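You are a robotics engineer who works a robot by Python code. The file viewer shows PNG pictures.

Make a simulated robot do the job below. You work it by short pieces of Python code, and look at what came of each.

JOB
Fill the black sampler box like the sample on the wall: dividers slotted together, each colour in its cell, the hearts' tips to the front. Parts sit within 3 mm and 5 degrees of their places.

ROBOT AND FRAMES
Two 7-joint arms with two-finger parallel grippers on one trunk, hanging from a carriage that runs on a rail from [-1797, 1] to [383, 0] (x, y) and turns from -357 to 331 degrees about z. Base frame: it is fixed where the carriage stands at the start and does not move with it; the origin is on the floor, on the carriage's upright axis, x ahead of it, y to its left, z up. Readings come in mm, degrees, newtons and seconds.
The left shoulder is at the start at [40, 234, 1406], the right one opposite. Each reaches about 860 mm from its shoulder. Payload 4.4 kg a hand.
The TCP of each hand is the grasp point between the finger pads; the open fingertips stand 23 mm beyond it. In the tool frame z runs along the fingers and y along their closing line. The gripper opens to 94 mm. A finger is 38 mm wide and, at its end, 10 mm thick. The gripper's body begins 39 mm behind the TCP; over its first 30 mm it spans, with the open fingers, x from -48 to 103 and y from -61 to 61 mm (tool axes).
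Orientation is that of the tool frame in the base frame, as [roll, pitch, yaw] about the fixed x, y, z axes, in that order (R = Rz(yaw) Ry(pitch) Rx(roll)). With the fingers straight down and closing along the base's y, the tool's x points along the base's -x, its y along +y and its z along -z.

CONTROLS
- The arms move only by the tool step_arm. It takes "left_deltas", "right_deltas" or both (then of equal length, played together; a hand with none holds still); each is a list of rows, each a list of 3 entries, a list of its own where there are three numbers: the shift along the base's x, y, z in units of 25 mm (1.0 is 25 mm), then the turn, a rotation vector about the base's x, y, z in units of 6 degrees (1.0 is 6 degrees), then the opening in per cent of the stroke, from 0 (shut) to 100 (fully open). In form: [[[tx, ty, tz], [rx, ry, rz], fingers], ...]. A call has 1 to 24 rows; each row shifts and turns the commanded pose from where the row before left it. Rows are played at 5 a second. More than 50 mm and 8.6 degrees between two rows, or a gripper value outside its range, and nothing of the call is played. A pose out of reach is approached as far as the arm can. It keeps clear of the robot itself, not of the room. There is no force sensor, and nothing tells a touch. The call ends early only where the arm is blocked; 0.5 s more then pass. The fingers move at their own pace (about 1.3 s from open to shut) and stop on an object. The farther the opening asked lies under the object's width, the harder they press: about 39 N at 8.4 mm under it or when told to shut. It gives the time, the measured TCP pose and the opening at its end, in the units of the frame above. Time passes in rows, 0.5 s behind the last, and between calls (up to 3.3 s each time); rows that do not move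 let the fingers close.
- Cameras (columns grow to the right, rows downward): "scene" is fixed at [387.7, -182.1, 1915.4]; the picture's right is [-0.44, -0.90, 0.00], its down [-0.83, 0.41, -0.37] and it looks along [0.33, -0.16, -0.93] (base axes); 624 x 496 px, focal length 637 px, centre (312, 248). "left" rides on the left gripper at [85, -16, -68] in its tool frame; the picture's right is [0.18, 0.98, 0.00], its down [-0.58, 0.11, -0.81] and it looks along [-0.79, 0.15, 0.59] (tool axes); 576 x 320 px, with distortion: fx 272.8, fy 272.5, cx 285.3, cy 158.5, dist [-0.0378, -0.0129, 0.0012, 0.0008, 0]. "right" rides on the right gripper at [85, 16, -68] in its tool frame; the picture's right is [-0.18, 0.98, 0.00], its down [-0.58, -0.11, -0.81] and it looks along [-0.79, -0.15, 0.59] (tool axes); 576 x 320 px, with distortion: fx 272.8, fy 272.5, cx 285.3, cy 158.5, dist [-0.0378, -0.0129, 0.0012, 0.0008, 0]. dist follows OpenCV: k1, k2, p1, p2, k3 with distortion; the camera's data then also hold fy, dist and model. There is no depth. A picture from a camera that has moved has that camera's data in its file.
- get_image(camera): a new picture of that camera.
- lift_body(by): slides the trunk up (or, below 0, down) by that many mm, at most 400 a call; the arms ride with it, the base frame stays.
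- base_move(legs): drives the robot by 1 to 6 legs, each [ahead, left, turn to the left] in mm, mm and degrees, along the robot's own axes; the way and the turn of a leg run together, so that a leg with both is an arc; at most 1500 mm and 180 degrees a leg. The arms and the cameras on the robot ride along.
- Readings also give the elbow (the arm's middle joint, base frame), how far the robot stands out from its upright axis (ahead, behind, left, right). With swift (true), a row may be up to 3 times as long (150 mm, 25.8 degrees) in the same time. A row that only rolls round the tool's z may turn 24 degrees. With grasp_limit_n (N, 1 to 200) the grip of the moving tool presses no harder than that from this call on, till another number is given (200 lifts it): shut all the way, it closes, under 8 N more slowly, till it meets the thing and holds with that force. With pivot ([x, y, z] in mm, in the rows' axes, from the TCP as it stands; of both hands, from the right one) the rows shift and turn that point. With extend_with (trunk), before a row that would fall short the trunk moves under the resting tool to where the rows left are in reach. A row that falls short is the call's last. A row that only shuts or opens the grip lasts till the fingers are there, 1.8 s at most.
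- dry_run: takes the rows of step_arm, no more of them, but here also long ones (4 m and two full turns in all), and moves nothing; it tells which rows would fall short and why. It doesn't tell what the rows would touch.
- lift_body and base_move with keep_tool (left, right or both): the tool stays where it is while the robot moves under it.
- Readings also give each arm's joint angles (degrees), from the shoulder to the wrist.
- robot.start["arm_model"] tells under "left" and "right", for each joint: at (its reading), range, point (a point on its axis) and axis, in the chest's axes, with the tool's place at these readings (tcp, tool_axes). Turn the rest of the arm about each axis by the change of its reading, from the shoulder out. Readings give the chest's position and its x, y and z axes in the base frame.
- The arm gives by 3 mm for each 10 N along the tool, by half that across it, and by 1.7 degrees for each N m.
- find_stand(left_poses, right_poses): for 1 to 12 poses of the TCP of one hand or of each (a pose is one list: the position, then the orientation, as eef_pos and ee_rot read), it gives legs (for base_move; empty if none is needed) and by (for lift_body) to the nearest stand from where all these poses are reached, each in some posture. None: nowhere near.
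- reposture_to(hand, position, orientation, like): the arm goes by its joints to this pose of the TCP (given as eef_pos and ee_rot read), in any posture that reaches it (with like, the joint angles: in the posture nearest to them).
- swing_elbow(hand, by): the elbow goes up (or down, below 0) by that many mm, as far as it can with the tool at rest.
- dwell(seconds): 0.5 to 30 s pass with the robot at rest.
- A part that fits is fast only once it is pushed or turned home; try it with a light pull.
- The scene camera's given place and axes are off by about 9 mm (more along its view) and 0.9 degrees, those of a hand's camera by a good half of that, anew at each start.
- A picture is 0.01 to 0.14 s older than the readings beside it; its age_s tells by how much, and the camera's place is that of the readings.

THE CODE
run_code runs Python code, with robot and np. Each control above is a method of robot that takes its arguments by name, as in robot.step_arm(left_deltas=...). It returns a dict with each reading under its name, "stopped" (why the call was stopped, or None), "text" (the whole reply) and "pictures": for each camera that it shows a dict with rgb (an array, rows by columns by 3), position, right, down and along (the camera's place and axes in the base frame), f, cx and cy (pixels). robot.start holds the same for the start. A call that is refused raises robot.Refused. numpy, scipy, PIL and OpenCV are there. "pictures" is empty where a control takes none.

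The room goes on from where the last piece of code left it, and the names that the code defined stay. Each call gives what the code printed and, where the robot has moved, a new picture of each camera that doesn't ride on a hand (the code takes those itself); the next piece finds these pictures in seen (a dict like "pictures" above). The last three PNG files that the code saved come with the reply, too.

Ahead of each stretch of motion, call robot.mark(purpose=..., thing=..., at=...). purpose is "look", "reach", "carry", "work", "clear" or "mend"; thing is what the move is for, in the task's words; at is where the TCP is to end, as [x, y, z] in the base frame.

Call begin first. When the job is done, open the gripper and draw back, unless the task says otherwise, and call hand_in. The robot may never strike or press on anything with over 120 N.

Request:
begin()

```text
The code runs in /workdir/runs/start0.
t: 0.0
left_eef_pos: [448.7, 7.1, 1197.8]
left_ee_rot: [180.0, 0.0, -179.9]
left_opening: 94.0
left_joint angles: [85.1, 19.6, -91.8, 106.6, 84.6, -88.0, 87.3]
left_elbow: [401.2, 329.7, 1373.2]
right_eef_pos: [378.6, -353.1, 1093.9]
right_ee_rot: [179.9, 0.0, 179.9]
right_opening: 94.1
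right_joint angles: [15.1, 59.8, -26.3, 123.6, -119.0, 99.0, -137.8]
right_elbow: [117.8, -550.1, 1218.3]
trunk travel left (down, up): [-703.0, 67.0]
robot x, y, heading: [-1.3, 0.5, -0.1]
stands out: [497.0, 94.0, 388.0, 635.0]
chest position: [-0.5, 0.3, 1405.3]
chest axes: [[1.0, 0.0, 0.0], [0.0, 1.0, 0.0], [0.0, 0.0, 1.0]]
at 0 s; pictures: scene
```

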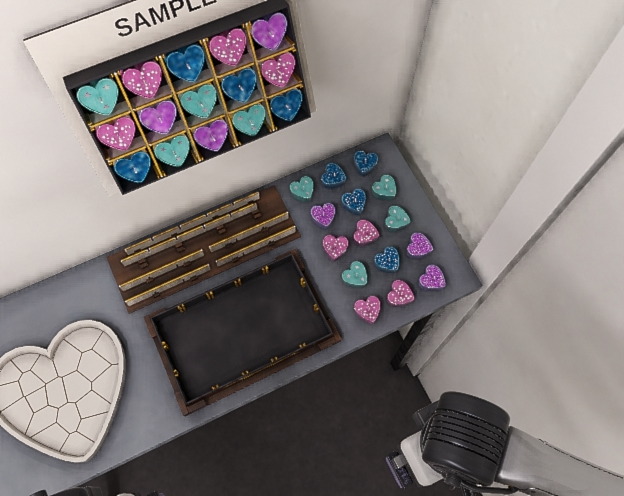

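```python
from PIL import Image
import cv2, json
print(robot.start.keys())
print(robot.start['text'])
print(robot.start['arm_model'])
P0={}
for c in ['scene','left','right']:
    r=robot.get_image(camera=c)
    p=r['pictures'][c]; P0[c]=p
    print(c,{k:v for k,v in p.items() if k!='rgb'})
    im=Image.fromarray(p['rgb'])
    im.resize((im.width*2,im.height*2),Image.LANCZOS).save(f'{c}0.png')
```

```text
dict_keys(['stopped', 'text', 't', 'left_eef_pos', 'left_ee_rot', 'left_opening', 'left_joint angles', 'left_elbow', 'right_eef_pos', 'right_ee_rot', 'right_opening', 'right_joint angles', 'right_elbow', 'trunk travel left (down, up)', 'robot x, y, heading', 'stands out', 'chest position', 'chest axes', 'pictures', 'arm_model'])
t: 0.0
left_eef_pos: [448.7, 7.1, 1197.8]
left_ee_rot: [180.0, 0.0, -179.9]
left_opening: 94.0
left_joint angles: [85.1, 19.6, -91.8, 106.6, 84.6, -88.0, 87.3]
left_elbow: [401.2, 329.7, 1373.2]
right_eef_pos: [378.6, -353.1, 1093.9]
right_ee_rot: [179.9, 0.0, 179.9]
right_opening: 94.1
right_joint angles: [15.1, 59.8, -26.3, 123.6, -119.0, 99.0, -137.8]
right_elbow: [117.8, -550.1, 1218.3]
trunk travel left (down, up): [-703.0, 67.0]
robot x, y, heading: [-1.3, 0.5, -0.1]
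stands out: [497.0, 94.0, 388.0, 635.0]
chest position: [-0.5, 0.3, 1405.3]
chest axes: [[1.0, 0.0, 0.0], [0.0, 1.0, 0.0], [0.0, 0.0, 1.0]]
{'left': {'at': [85.14, 19.61, -91.82, 106.63, 84.61, -88.02, 87.27], 'range': [[-66.0, 170.0], [-23.0, 147.0], [-147.0, 147.0], [2.0, 144.0], [-164.0, 164.0], [-115.0, 115.0], [-172.0, 172.0]], 'point': [[40.0, 161.4, 0.0], [40.0, 234.4, 0.0], [145.5, 272.1, -9.0], [401.9, 330.6, -31.8], [438.1, 228.2, -38.3], [448.9, 7.3, -46.0], [448.9, 7.3, -101.0]], 'axis': [[0.0, -1.0, 0.0], [0.0848, 0.0, 0.9964], [-0.9386, -0.3356, 0.0798], [-0.0953, 0.0299, -0.995], [-0.049, 0.9982, 0.0347], [-0.9988, -0.049, -0.0002], [-0.0002, -0.0001, 1.0]], 'slides': [False, False, False, False, False, False, False], 'tcp': [448.9, 7.3, -208.0], 'tool_axes': [[-1.0, -0.0015, -0.0002], [-0.0015, 1.0, 0.0001], [0.0002, 0.0001, -1.0]]}, 'right': {'at': [15.15, 59.83, -26.27, 123.57, -119.02, 98.97, -137.83], 'range': [[-66.0, 170.0], [-23.0, 147.0], [-147.0, 147.0], [2.0, 144.0], [-164.0, 164.0], [-115.0, 115.0], [-172.0, 172.0]], 'point': [[40.0, -161.4, 0.0], [40.0, -234.3, 0.0], [54.8, -331.5, -54.5], [119.4, -551.2, -185.9], [215.7, -500.8, -184.6], [377.7, -353.9, -150.2], [377.7, -353.9, -205.2]], 'axis': [[0.0, -1.0, 0.0], [-0.9653, 0.0, -0.2613], [0.1313, -0.8646, -0.4851], [0.2247, -0.4506, 0.864], [0.7319, 0.6634, 0.1557], [-0.6716, 0.7409, -0.0004], [0.0001, -0.0005, -1.0]], 'slides': [False, False, False, False, False, False, False], 'tcp': [377.7, -354.0, -312.2], 'tool_axes': [[-1.0, -0.0003, -0.0001], [-0.0003, 1.0, -0.0005], [0.0001, -0.0005, -1.0]]}}
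scene {'position': array([ 387.7, -182.1, 1915.4]), 'right': array([-0.4423, -0.8969,  0.    ]), 'down': array([-0.8329,  0.4107, -0.371 ]), 'along': array([ 0.3327, -0.1641, -0.9286]), 'f': 636.7, 'cx': 312.0, 'cy': 248.0, 'age_s': 0.076}
left {'position': array([ 363.4,   -9.4, 1267. ]), 'right': array([-0.186 ,  0.9825, -0.0015]), 'down': array([0.5811, 0.1112, 0.8062]), 'along': array([ 0.7923,  0.1491, -0.5917]), 'f': 272.8, 'cx': 285.3, 'cy': 158.5, 'fy': 272.5, 'dist': array([-0.0378, -0.0129,  0.0012,  0.0008,  0.    ]), 'model': 'radial', 'age_s': 0.024}
right {'position': array([ 290.3, -337.3, 1161.8]), 'right': array([0.1847, 0.9828, 0.    ]), 'down': array([ 0.5806, -0.109 ,  0.8069]), 'along': array([ 0.793 , -0.1489, -0.5908]), 'f': 272.8, 'cx': 285.3, 'cy': 158.5, 'fy': 272.5, 'dist': array([-0.0378, -0.0129,  0.0012,  0.0008,  0.    ]), 'model': 'radial', 'age_s': 0.027}
at 0 s; pictures: scene0.png, left0.png, right0.png
```

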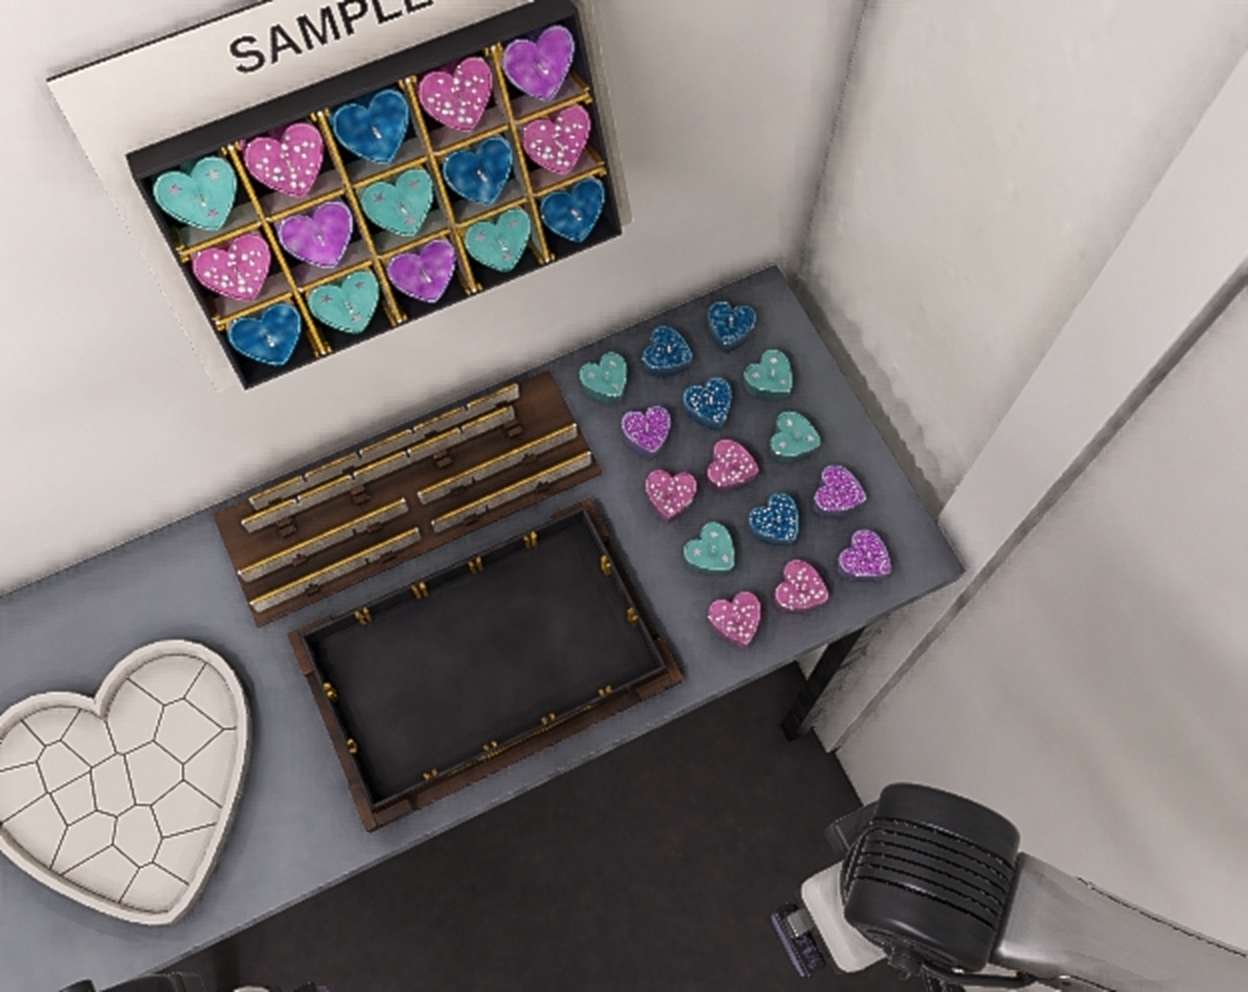

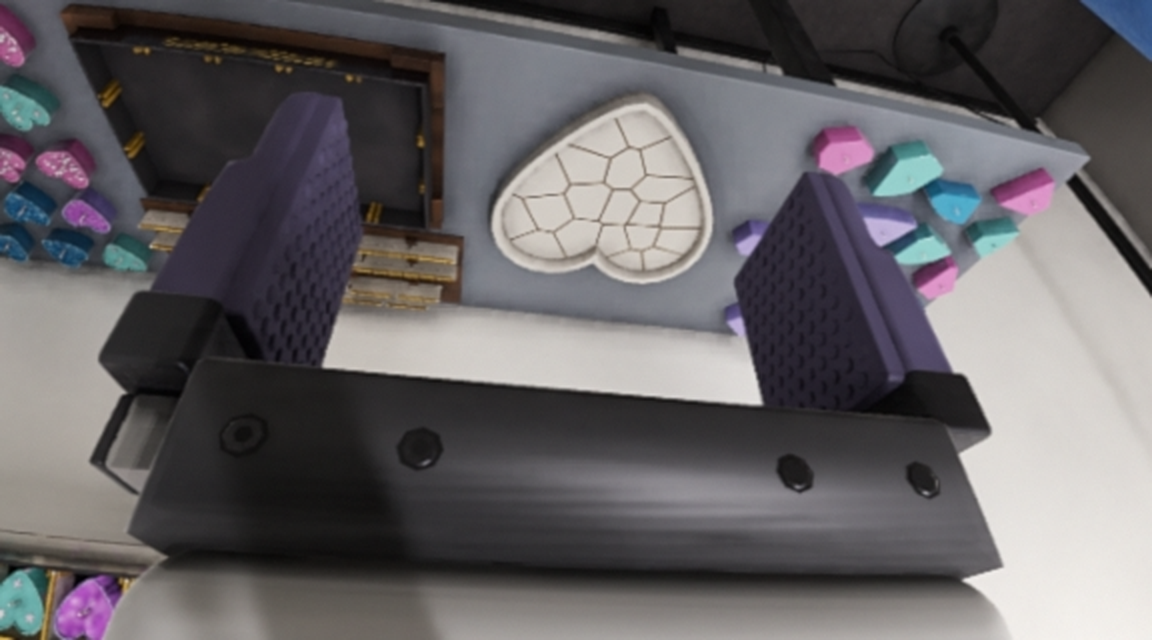

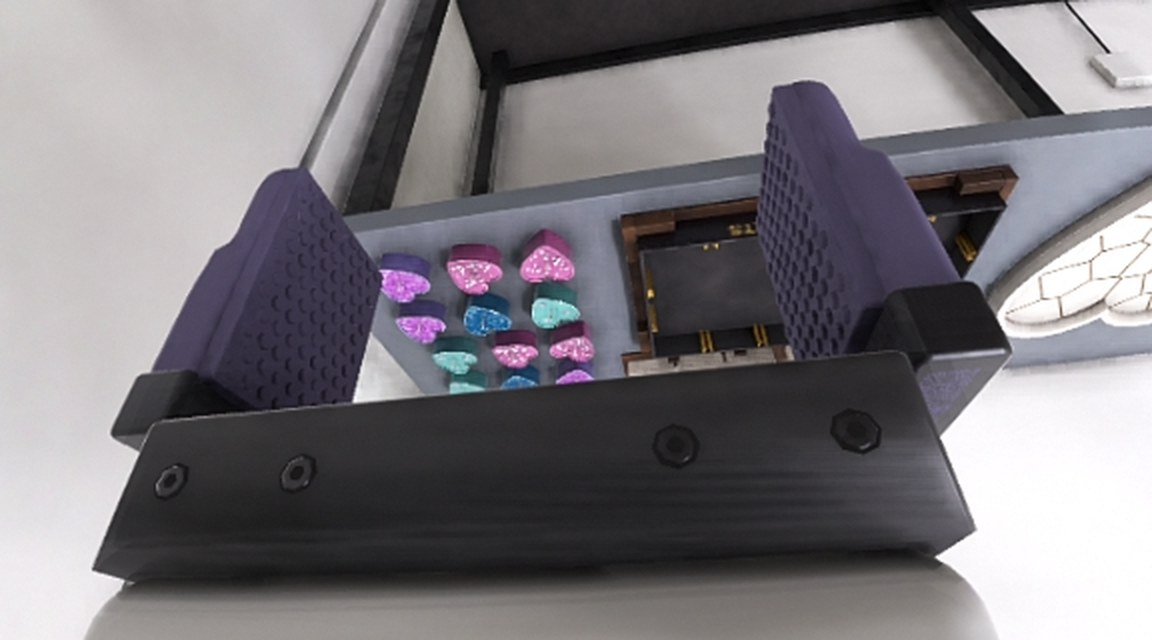

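```python
def crop(p,x0,y0,x1,y1,s,name,grid=True,gamma=1.0):
    a=p['rgb'] if isinstance(p,dict) else p
    a=(255*(a/255.)**gamma).astype(np.uint8)
    im=cv2.resize(a[y0:y1,x0:x1],None,fx=s,fy=s,interpolation=cv2.INTER_CUBIC)
    im=np.ascontiguousarray(im)
    if grid:
        st=10 if s>=6 else 20
        for x in range((x0//st+1)*st,x1,st):
            X=int((x-x0+.5)*s); cv2.line(im,(X,0),(X,8),(255,255,0),1); cv2.putText(im,str(x),(X-12,20),0,0.4,(255,255,0),1)
        for y in range((y0//st+1)*st,y1,st):
            Y=int((y-y0+.5)*s); cv2.line(im,(0,Y),(8,Y),(255,255,0),1); cv2.putText(im,str(y),(10,Y+4),0,0.4,(255,255,0),1)
    Image.fromarray(im).save(name)
# average several pics
def avg(c,n=6):
    ps=[robot.get_image(camera=c)['pictures'][c] for _ in range(n)]
    p=dict(ps[-1]); p['rgb']=np.mean([q['rgb'].astype(float) for q in ps],0).round().astype(np.uint8)
    return p
S0=avg('scene',6)
crop(S0,100,175,310,325,6,'a.png',gamma=0.8)
crop(S0,135,240,350,425,6,'b.png',gamma=0.6)
crop(S0,50,0,325,200,5,'c.png')
```

```text
at 0 s; pictures: a.png, b.png, c.png
```

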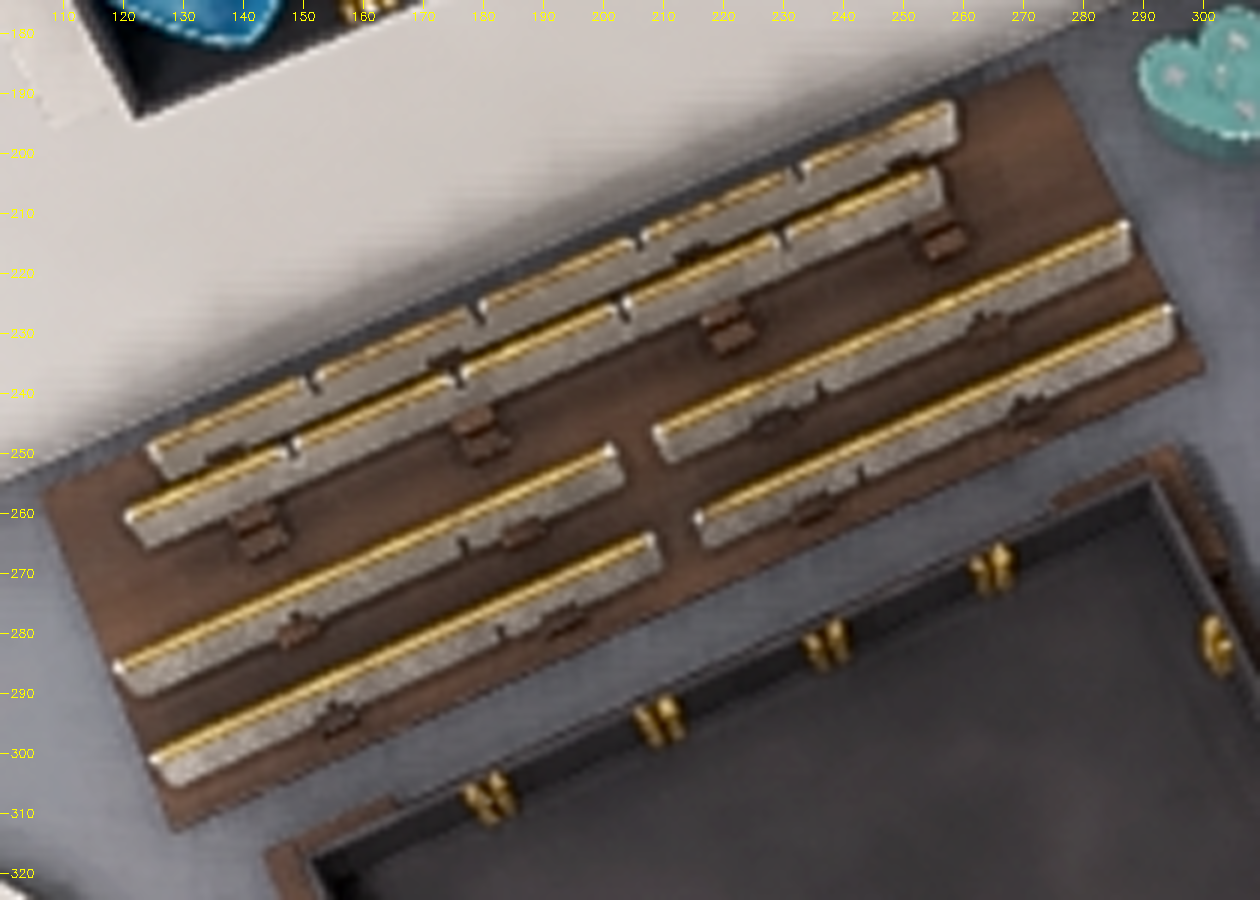

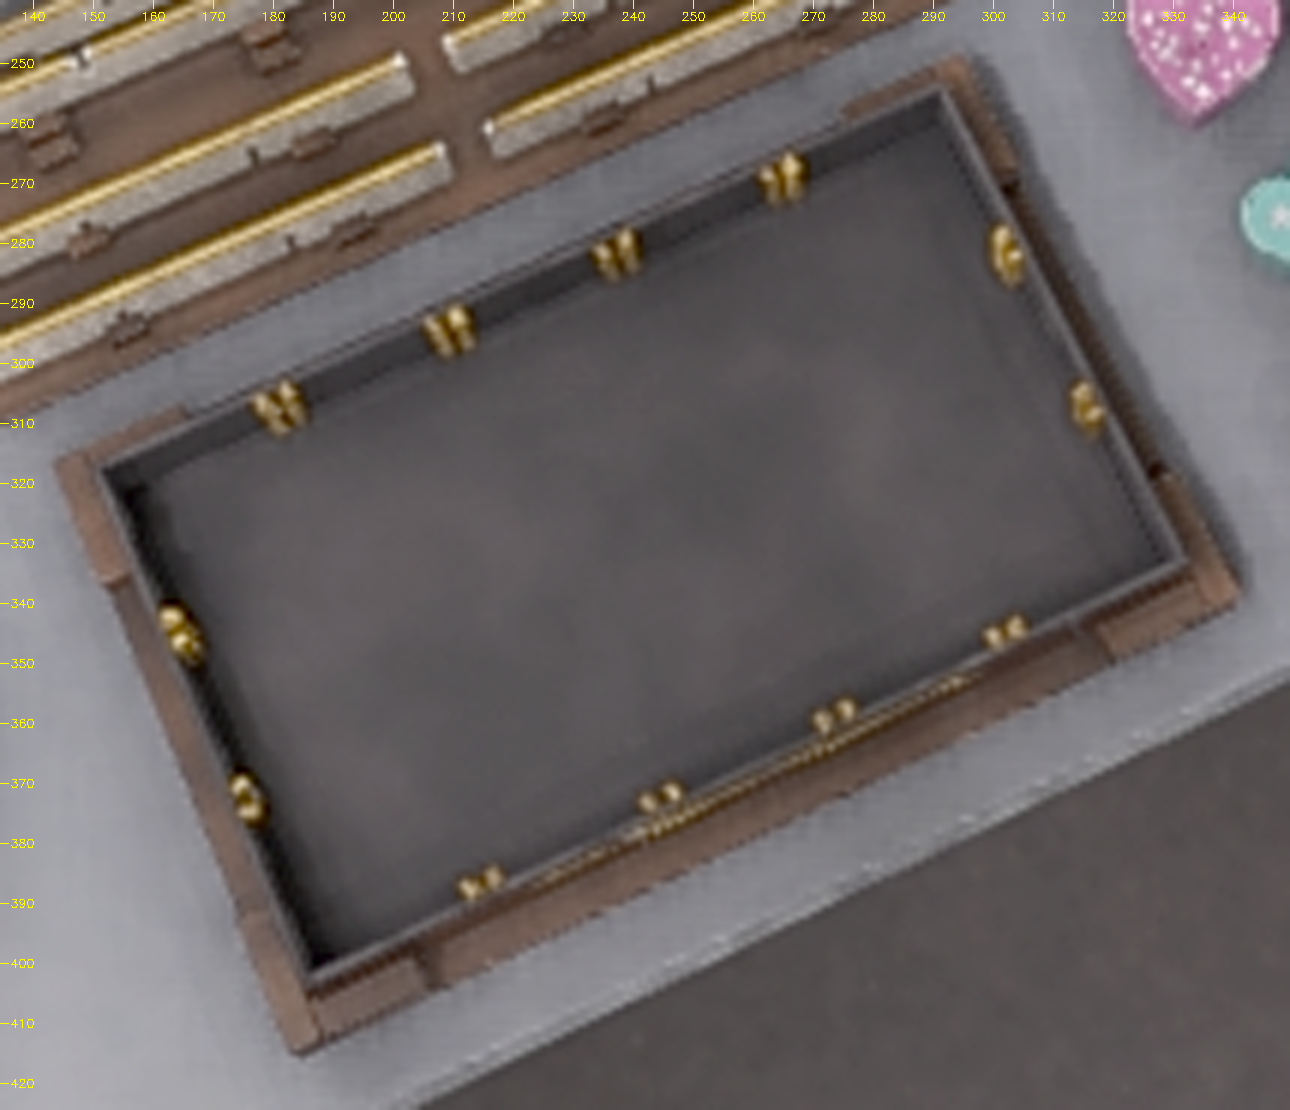

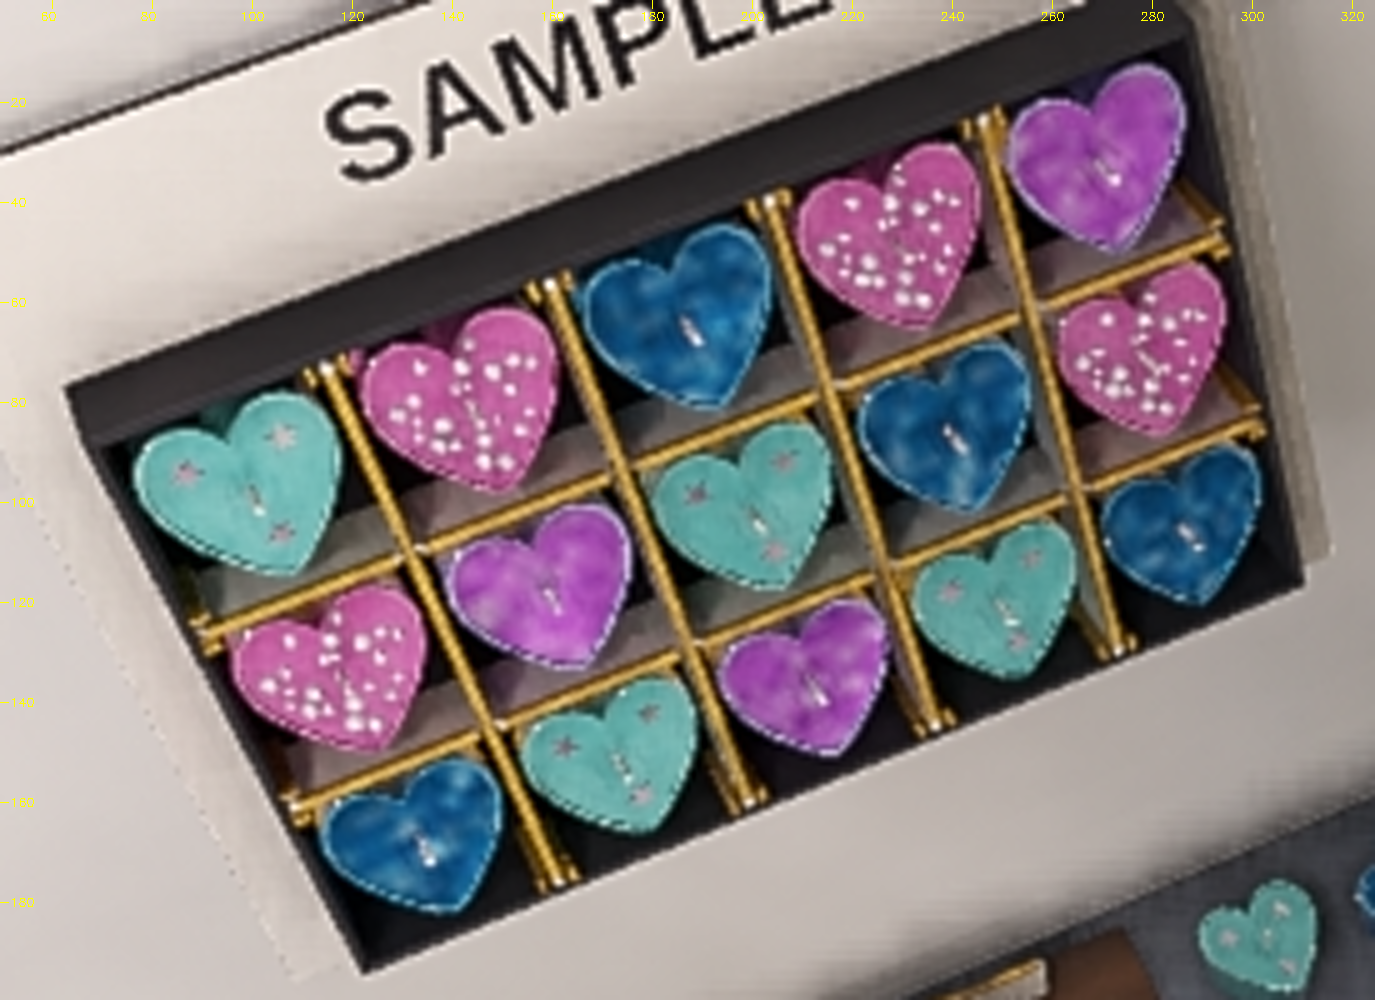

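```python
L0=avg('left',6); R0=avg('right',6)
crop(L0,0,0,250,170,5,'a.png',gamma=0.7)
crop(R0,170,70,400,205,6,'b.png',gamma=0.7)
crop(S0,280,125,490,335,6,'c.png')
```

```text
at 0 s; pictures: a.png, b.png, c.png
```

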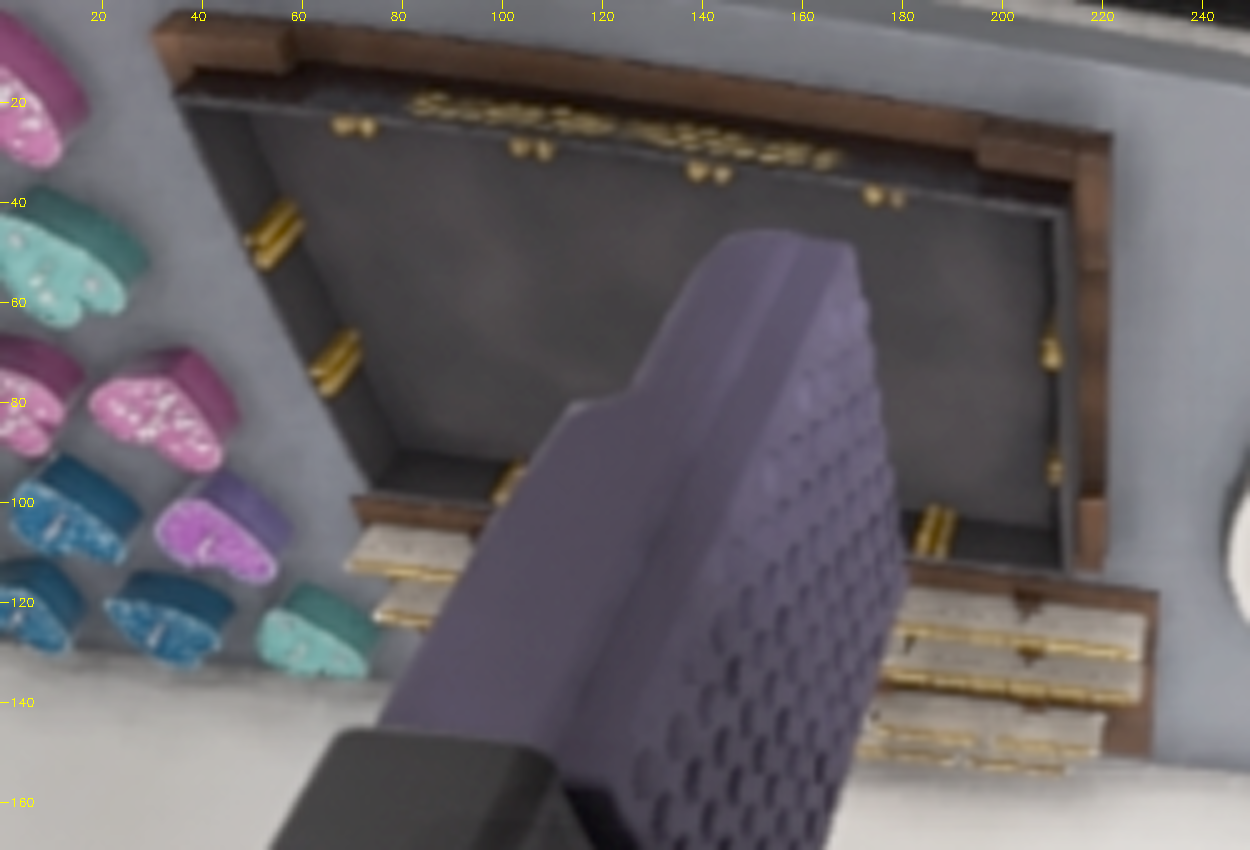

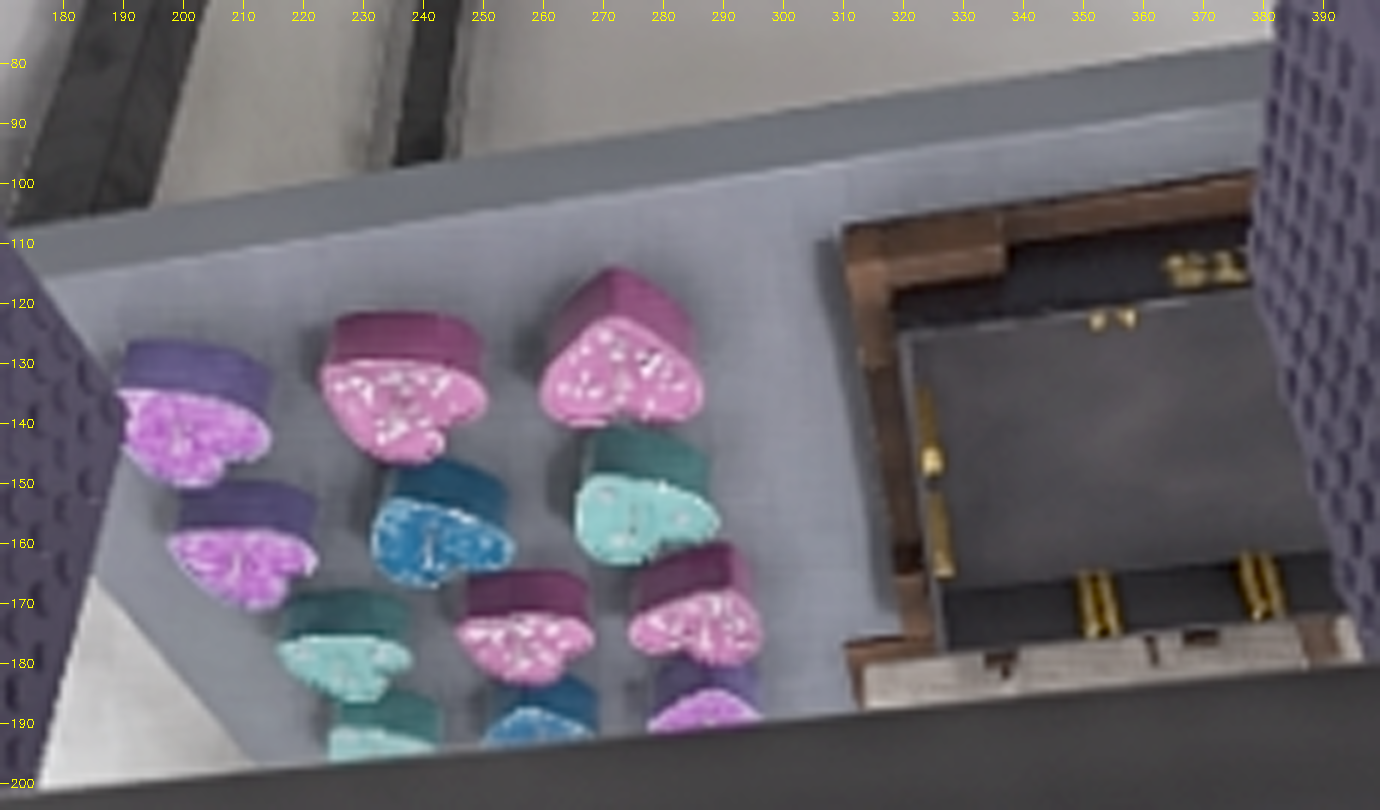

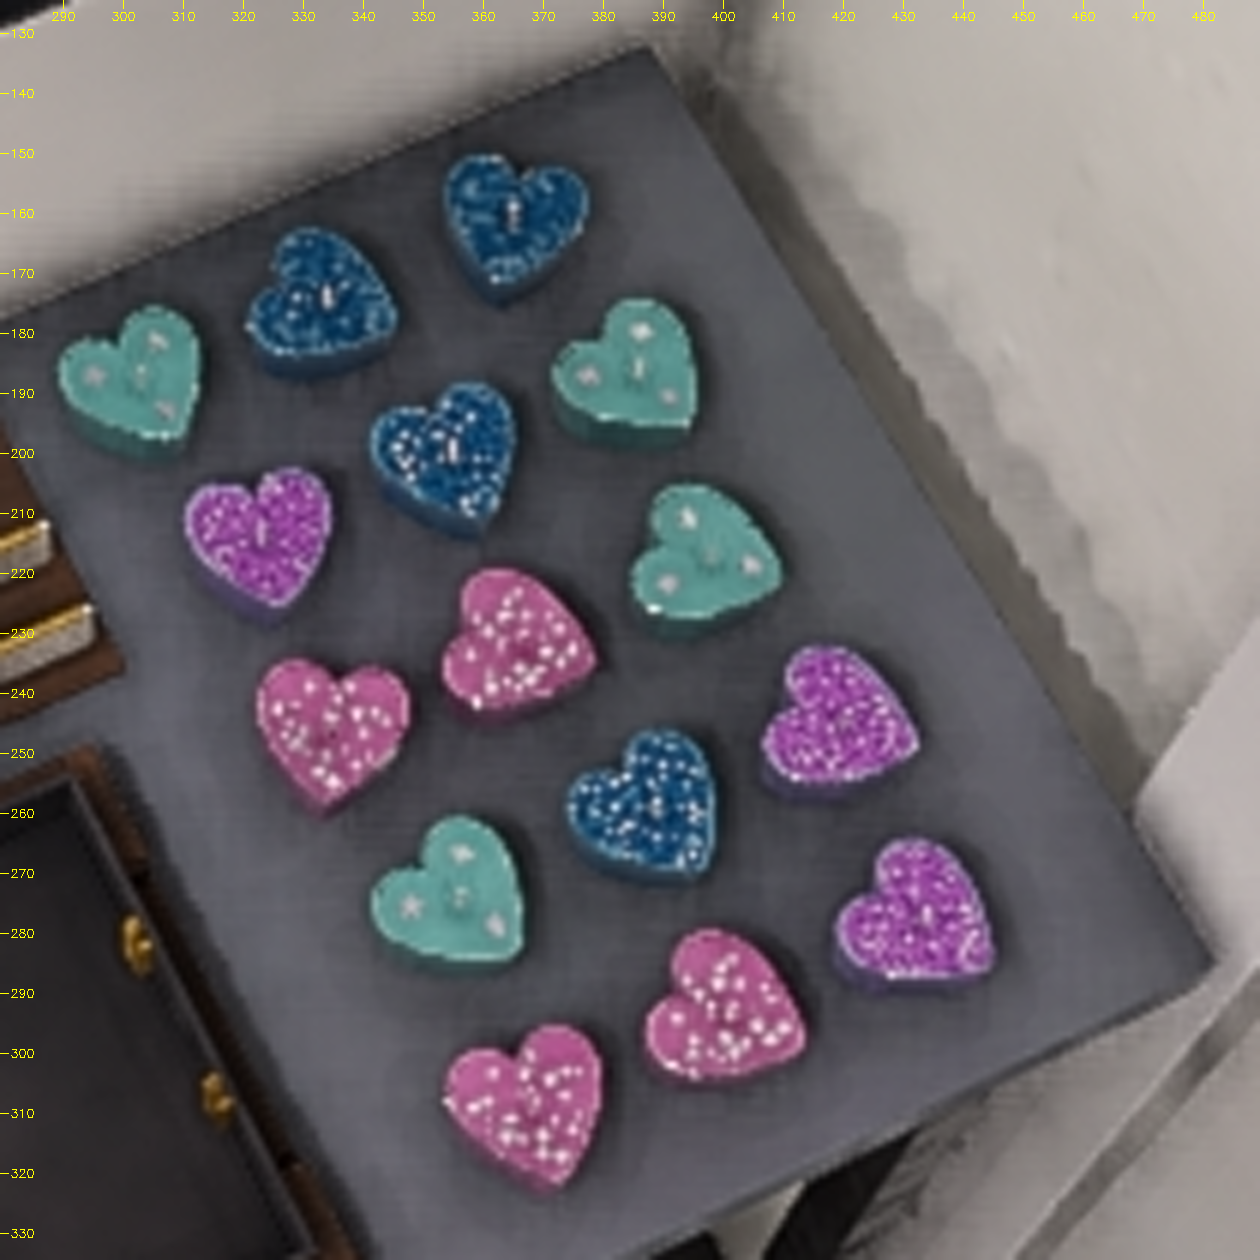

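```python
from scipy.spatial.transform import Rotation as Rot
from scipy.optimize import least_squares
np.set_printoptions(precision=2,suppress=True,linewidth=160)
def camR(p):
    M=np.array([p['right'],p['down'],p['along']]).T
    U,_,Vt=np.linalg.svd(M); return U@Vt
def KK(p): return np.array([[p['f'],0,p['cx']],[0,p.get('fy',p['f']),p['cy']],[0,0,1.]])
def DD(p): return np.array(p.get('dist',np.zeros(5)),float)
def ray(p,uv):
    n=cv2.undistortPoints(np.array(uv,float).reshape(-1,1,2),KK(p),DD(p)).reshape(-1,2)
    d=np.c_[n,np.ones(len(n))]@camR(p).T
    return d/np.linalg.norm(d,axis=1)[:,None]
def proj(p,X):
    X=np.array(X,float).reshape(-1,3)
    c=(X-p['position'])@camR(p)
    x=c[:,0]/c[:,2]; y=c[:,1]/c[:,2]; k1,k2,p1,p2,k3=DD(p); r2=x*x+y*y
    r2c=np.minimum(r2,2.5)
    f=1+k1*r2c+k2*r2c**2+k3*r2c**3
    xd=x*f+2*p1*x*y+p2*(r2+2*x*x); yd=y*f+p1*(r2+2*y*y)+2*p2*x*y
    K=KK(p); return np.c_[K[0,0]*xd+K[0,2],K[1,1]*yd+K[1,2]]
def onz(p,uv,z):
    d=ray(p,uv); t=(z-p['position'][2])/d[:,2]; return p['position']+d*t[:,None]
def tri(obs):
    A=np.zeros((3,3));b=np.zeros(3)
    for p,uv in obs:
        d=ray(p,uv)[0]; M=np.eye(3)-np.outer(d,d); A+=M; b+=M@p['position']
    X=np.linalg.solve(A,b)
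    return X,[ (proj(p,X)[0]-uv).round(1) for p,uv in obs]
F={'FR':[(S0,(331.5,333.3)),(L0,(36,19)),(R0,(320,125.3))],
'FL':[(S0,(186.3,403)),(L0,(211,42))],
'BL':[(S0,(151.3,317.5)),(L0,(212.5,114))],
'BR':[(S0,(291,254.3)),(L0,(73,98)),(R0,(326.5,178))],
'g1':[(S0,(302,345)),(L0,(70.5,24.8)),(R0,(355,122.5))],
'g2':[(S0,(273.5,358.6)),(L0,(106,29.5))],
'g3':[(S0,(244.5,372.5)),(L0,(141.3,34.2))],
'g4':[(S0,(214.5,386.6)),(L0,(176.5,38.8))],
'heart tip':[(S0,(372.7,321.5)),(R0,(272,122))],
'heart tip bot':[(S0,(371.5,323.5)),(R0,(272,114))],
'tablecorner':[(S0,(482,285)),(R0,(175,116))],
'sdivFL':[(S0,(125.5,301.2)),(L0,(227.5,131))],
'sdivBL':[(S0,(119.3,285.7)),(L0,(227,139.5))],
'sdivFR':[(S0,(294.3,226)),(L0,(69.5,113))],
'sdivBR':[(S0,(287,212.2)),(L0,(75,123))],
'ldivFL':[(S0,(121,260.5)),(L0,(219,150))],
'ldivBL':[(S0,(125,249.5)),(L0,(212,154))],
'rackFL':[(S0,(128.5,313)),(L0,(231,118))],
}
for k,o in F.items(): print(k,*tri(o))
```

```text
FR [ 607.34 -336.42  874.36] [array([ 5.2, -1.7]), array([ 3.3, -2. ]), array([3.7, 2.2])]
FL [602.55 -73.1  892.82] [array([3.3, 0.6]), array([2.8, 2.7])]
BL [760.   -74.   886.48] [array([3.8, 0.1]), array([2.7, 1.8])]
BR [ 764.18 -337.25  875.51] [array([ 5.4, -1.4]), array([ 3.7, -2. ]), array([2.6, 2.6])]
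g1 [ 611.17 -283.81  874.4 ] [array([ 5.4, -1.7]), array([ 4.2, -1.7]), array([3.4, 2.5])]
g2 [ 605.13 -223.99  895.59] [array([2.1, 1.1]), array([2.1, 2.4])]
g3 [ 605.05 -173.57  895.82] [array([2.6, 1.1]), array([2.4, 2.6])]
g4 [ 605.43 -122.88  894.76] [array([3.4, 1. ]), array([2.9, 3.1])]
heart tip [ 599.83 -410.15  854.48] [array([ 3.8, -1.7]), array([ 4.3, -1. ])]
heart tip bot [ 601.7  -411.    834.17] [array([ 3.8, -1.8]), array([ 4.3, -1. ])]
tablecorner [ 584.52 -605.28  821.38] [array([-8.2,  0.7]), array([-8.7,  0.1])]
sdivFL [807.72 -44.67 883.16] [array([ 3.6, -0.2]), array([2.5, 1.4])]
sdivBL [839.31 -44.94 880.68] [array([ 3.9, -0.2]), array([2.6, 1.4])]
sdivFR [ 803.32 -356.66  889.3 ] [array([2.2, 0.9]), array([1.9, 1.5])]
sdivBR [ 832.78 -357.05  889.38] [array([2.5, 0.9]), array([2.1, 1.5])]
ldivFL [882.04 -62.93 879.69] [array([ 3.7, -0.2]), array([2.4, 1.3])]
ldivBL [895.65 -77.66 884.02] [array([ 4.3, -0.1]), array([2.8, 1.5])]
rackFL [795.46 -39.68 857.1 ] [array([ 4.4, -0.2]), array([3. , 1.8])]
at 0 s; pictures: none, as the robot has not moved
```

```python
def adj(p,d):
    q=dict(p); M=Rot.from_rotvec(np.radians(d[3:])).as_matrix()@camR(p)
    q['position']=p['position']+d[:3]; q['right'],q['down'],q['along']=M.T; return q
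keys=[k for k in F if k not in('tablecorner',)]
X0=np.array([tri(F[k])[0] for k in keys])
def res(v):
    cs={id(S0):adj(S0,v[:6]),id(L0):adj(L0,v[6:12]),id(R0):adj(R0,v[12:18])}
    X=v[18:].reshape(-1,3); r=[]
    for k,x in zip(keys,X):
        for p,uv in F[k]: r+=list((proj(cs[id(p)],x)[0]-uv)/0.6)
    r+=list(v[:3]/6)+list(v[3:6]/0.55)+list(v[6:9]/3)+list(v[9:12]/0.35)+list(v[12:15]/3)+list(v[15:18]/0.35)
    z=dict(zip(keys,X[:,2]))
    for g in (['FR','FL','BL','BR'],['g1','g2','g3','g4'],['sdivFL','sdivBL','sdivFR','sdivBR']):
        m=np.mean([z[k] for k in g]); r+=[(z[k]-m)/0.3 for k in g]
    return np.array(r)
s=least_squares(res,np.r_[np.zeros(18),X0.ravel()])
print(s.x[:18].reshape(3,6), s.cost)
for k,x in zip(keys,s.x[18:].reshape(-1,3)): print(k,x)
S1=adj(S0,s.x[:6]);L1=adj(L0,s.x[6:12]);R1=adj(R0,s.x[12:18])
for zt in (835,845):
  print('table',zt,onz(S1,[(386.5,132),(0,298),(482,285),(70,485)],zt))
print('floor',onz(S1,[(418,375),(430,402),(395,370),(407,363)],0))
print('floorR',onz(R1,[(247,42),(400,22),(228,0),(464,10)],0))
```

```text
[[-0.49 -1.67  1.97 -0.61  0.11  0.02]
 [-0.71 -0.39 -1.13  0.39  0.29  0.03]
 [ 0.83  0.81  0.64  0.09 -0.16 -0.08]] 5.883198834384564
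FR [ 608.   -340.62  870.96]
FL [608.11 -78.53 870.99]
BL [765.99 -79.11 870.98]
BR [ 766.09 -341.83  871.05]
g1 [ 611.1 -287.6  871.9]
g2 [ 611.64 -235.17  871.9 ]
g3 [ 611.63 -182.92  871.9 ]
g4 [ 611.47 -130.24  871.89]
heart tip [ 597.12 -415.24  860.99]
heart tip bot [ 598.81 -416.1   841.22]
sdivFL [813.88 -49.21 868.09]
sdivBL [844.46 -49.48 868.07]
sdivFR [ 814.3  -370.46  868.09]
sdivBR [ 844.55 -370.76  868.1 ]
ldivFL [889.1  -67.71 865.  ]
ldivBL [903.39 -82.37 869.12]
rackFL [801.89 -43.89 840.9 ]
table 835 [[ 931.13 -628.74  835.  ]
 [ 929.7   151.2   835.  ]
 [ 575.47 -629.43  835.  ]
 [ 577.95  138.18  835.  ]]
table 845 [[ 926.1  -624.63  845.  ]
 [ 924.69  148.1   845.  ]
 [ 573.73 -625.31  845.  ]
 [ 576.18  135.2   845.  ]]
floor [[ 561.98 -647.77    0.  ]
 [ 476.85 -640.      0.  ]
 [ 605.69 -592.82    0.  ]
 [ 608.25 -635.84    0.  ]]
floorR [[ 933.31 -634.72    0.  ]
 [ 962.42   45.13    0.  ]
 [ 738.68 -656.22    0.  ]
 [ 950.04  310.42    0.  ]]
at 0 s; pictures: none, as the robot has not moved
```

```python
crop(S0,340,0,624,496,2.5,'a.png',gamma=0.8)
crop(R0,0,0,576,320,2.5,'b.png',gamma=0.7)
crop(S0,0,0,340,320,3.5,'c.png',gamma=1.5)
print(robot.dry_run(right_deltas=[[[10,4,0],[0,0,0],100]])['text'])
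print(robot.find_stand(right_poses=[[900,-210,880,180,0,90],[900,-210,880,180,0,-90],[620,-570,880,180,0,180],[900,-570,880,180,0,180],[630,-100,880,180,0,180],[830,-130,880,180,0,90]])['text'])
```

```text
every row is in reach
legs: [[375.3, -0.1, 0.0]]
by: -200.0
at 0 s; pictures: scene, a.png, b.png, c.png
```

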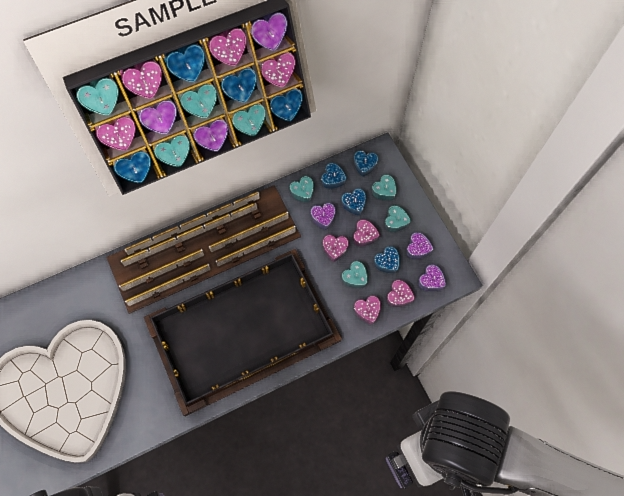

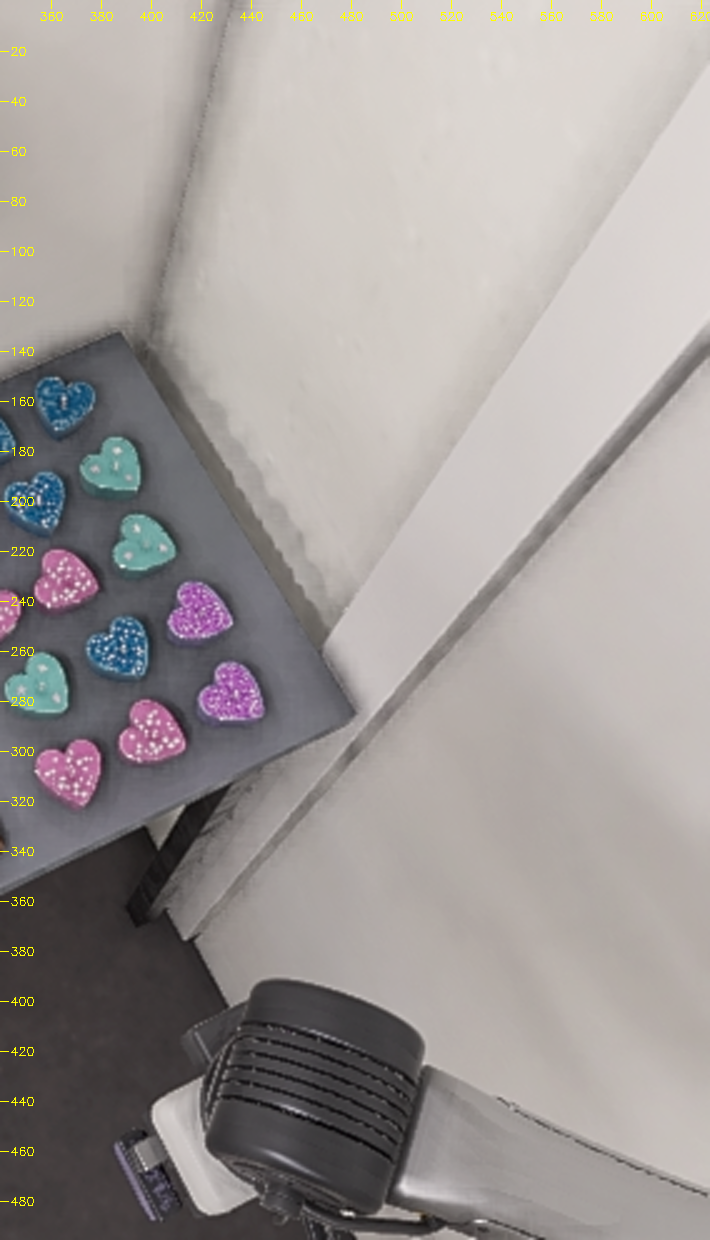

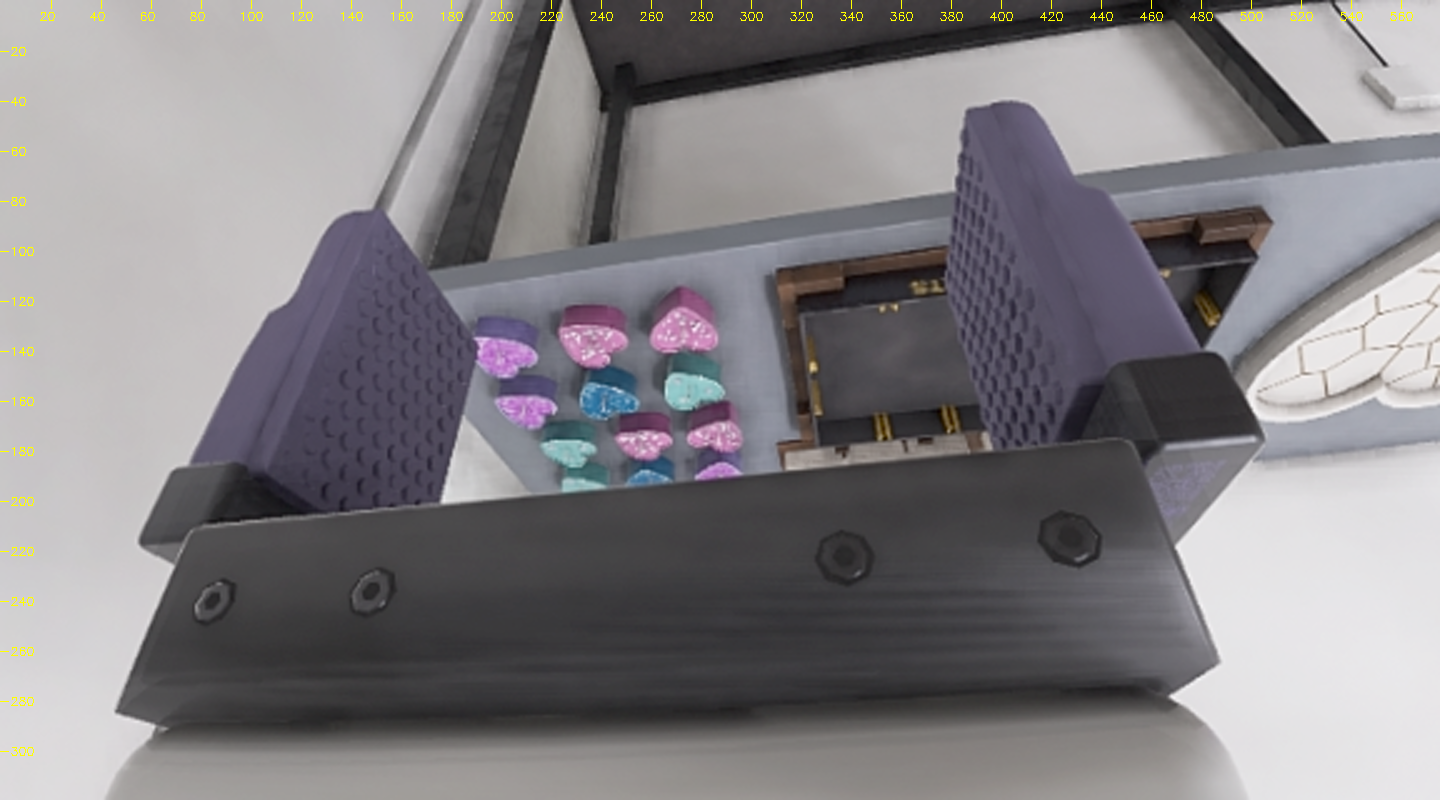

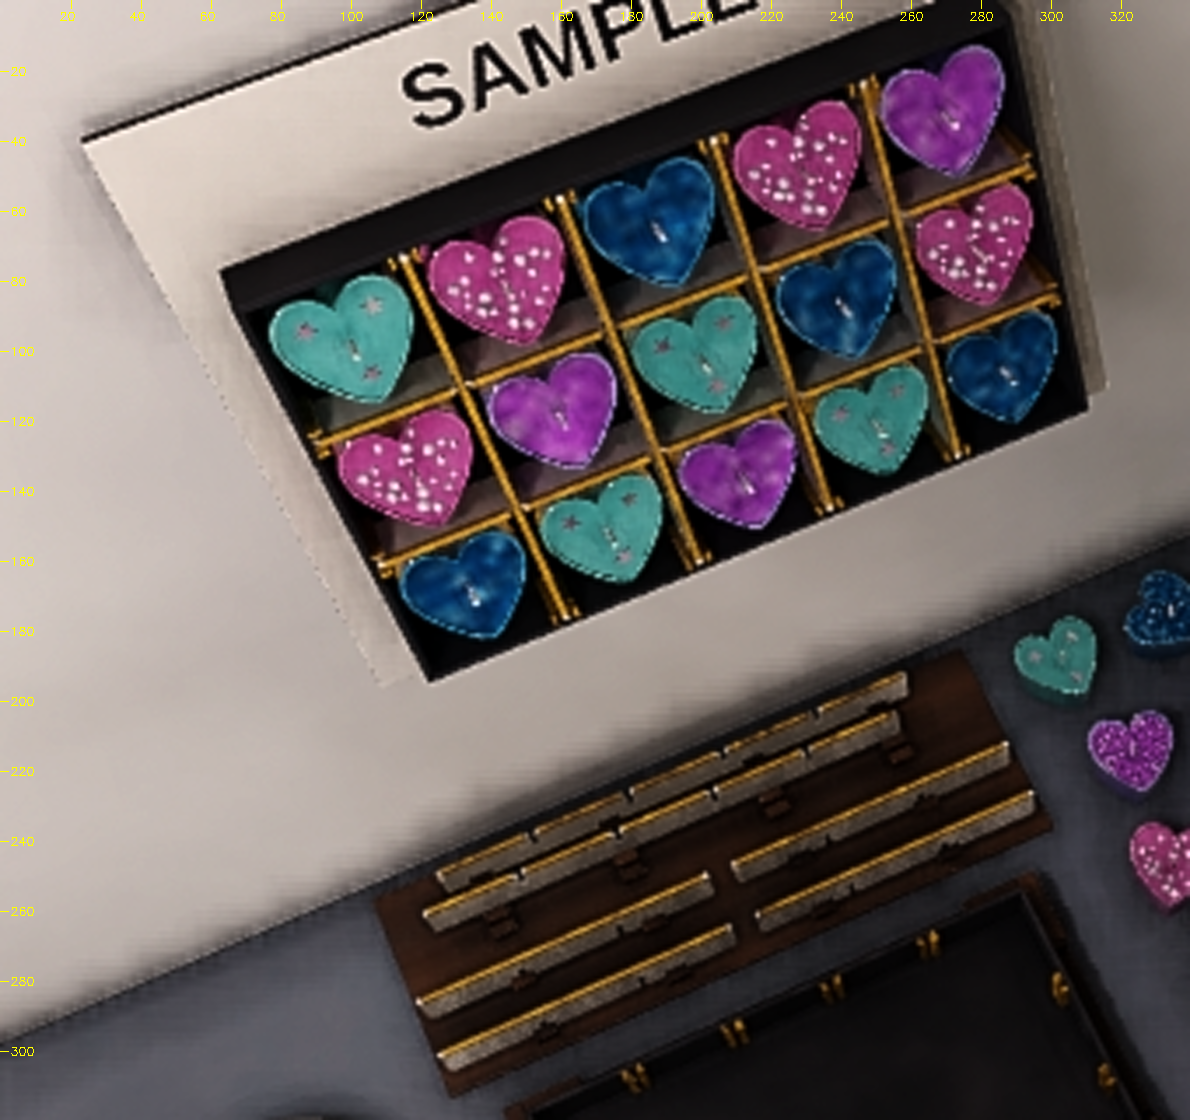

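```python
c=52.4
# sample grid crossings (col i=1..4 from left, row j: 0 top edge ..3 bottom)
pts={(1,0):(114.8,73),(2,0):(159.5,56.2),(3,0):(203,39.8),(4,0):(247,23.5),(1,3):(161.3,175),(2,3):(199,159.5),(3,3):(236.5,143.8),(4,3):(273,129),
(1,1):(131,110),(2,1):(174,93.5),(3,1):(214.5,77.5),(4,1):(256,61.5),(1,2):(147,144.5),(2,2):(187.3,129.3),(3,2):(225.7,113.3),(4,2):(264.5,98)}
yy={0:2,1:c,2:2*c,3:3*c-2}
obj=np.array([[i*c,yy[j],0] for i,j in pts],float); img=np.array(list(pts.values()),float)
ok,rv,tv=cv2.solvePnP(obj,img,KK(S1),None)
Rm=camR(S1)@cv2.Rodrigues(rv)[0]; T=S1['position']+camR(S1)@tv.ravel()
print(Rm,T); 
for q in [(0,0,0),(5*c,0,0),(0,3*c,0),(5*c,3*c,0),(0,3*c,30),(0,0,30)]: print(q,T+Rm@q)
print(proj(S1,T+obj@Rm.T)-img)
print('left cam', proj(L1,[T+Rm@[4.5*c,2.5*c,0],T+Rm@[3.5*c,2.5*c,0],T+Rm@[2.5*c,2.5*c,0],T+Rm@[1.5*c,2.5*c,0],T+Rm@[.5*c,2.5*c,0]]))
def onplane(p,uv,ax,val):
    d=ray(p,uv); t=(val-p['position'][ax])/d[:,ax]; return p['position']+d*t[:,None]
for xw in (935,950,965): print(xw,onplane(S1,[(402,135),(432,0),(24,39),(108,195),(316,110)],0,xw))
# finger outline in tool frame (nominal)
Tc=dict(R0); Tc.update(position=np.array([85,16,-68.]),right=np.array([-0.184,0.983,0]),down=np.array([-0.581,-0.109,-0.807]),along=np.array([-0.793,-0.149,0.591]))
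print(onplane(Tc,[(152,84),(190,135),(176,200),(105,195)],1,-47))
print(onplane(Tc,[(386,44),(378,110),(398,180),(422,172)],1,47))
print(onplane(Tc,[(76,212),(452,176),(48,284),(487,264)],0,30))
print(onplane(Tc,[(76,212),(452,176),(48,284),(487,264)],2,-39))
```

```text
[[-0.01 -0.36  0.93]
 [-1.   -0.01 -0.01]
 [ 0.01 -0.93 -0.36]] [ 875.17 -136.46 1340.6 ]
(0, 0, 0) [ 875.17 -136.46 1340.6 ]
(262.0, 0, 0) [ 872.88 -398.44 1343.05]
(0, 157.2, 0) [ 819.3  -137.35 1193.67]
(262.0, 157.2, 0) [ 817.02 -399.33 1196.12]
(0, 157.2, 30) [ 847.34 -137.7  1183.01]
(0, 0, 30) [ 903.21 -136.81 1329.94]
[[-0.23  0.06]
 [-0.03 -0.04]
 [ 0.31 -0.14]
 [-0.89  0.05]
 [-0.54 -0.04]
 [-0.1  -0.13]
 [-0.24  0.29]
 [-0.13  0.13]
 [ 0.36  0.09]
 [-0.21  0.13]
 [ 0.76  0.04]
 [-0.2   0.3 ]
 [ 0.07  0.27]
 [-0.1  -0.55]
 [ 0.77 -0.22]
 [ 0.41 -0.26]]
left cam [[-24.88 296.5 ]
 [  6.11 302.67]
 [ 41.45 307.15]
 [ 78.93 310.4 ]
 [117.14 312.76]]
935 [[ 935.   -673.9   786.88]
 [ 935.   -663.27 1171.13]
 [ 935.   -116.67 1366.27]
 [ 935.   -103.14 1008.14]
 [ 935.   -471.68 1006.44]]
950 [[ 950.   -687.32  755.92]
 [ 950.   -676.4  1150.69]
 [ 950.   -114.84 1351.18]
 [ 950.   -100.93  983.24]
 [ 950.   -479.56  981.5 ]]
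965 [[ 965.   -700.74  724.97]
 [ 965.   -689.53 1130.26]
 [ 965.   -113.   1336.09]
 [ 965.    -98.72  958.34]
 [ 965.   -487.45  956.56]]
[[ 28.89 -47.    16.7 ]
 [ -3.07 -47.    17.91]
 [ -5.45 -47.   -15.66]
 [ 28.12 -47.   -31.41]]
[[ 13.27  47.    41.21]
 [-27.79  47.    42.35]
 [-27.99  47.    -2.95]
 [  2.31  47.   -18.22]]
[[ 30.   -52.39 -37.2 ]
 [ 30.    42.43 -36.64]
 [ 30.   -51.36 -55.97]
 [ 30.    42.36 -55.32]]
[[  33.22  -48.39  -39.  ]
 [  34.14   40.44  -39.  ]
 [ -47.59 -146.38  -39.  ]
 [ -40.81   76.3   -39.  ]]
at 0 s; pictures: none, as the robot has not moved
```

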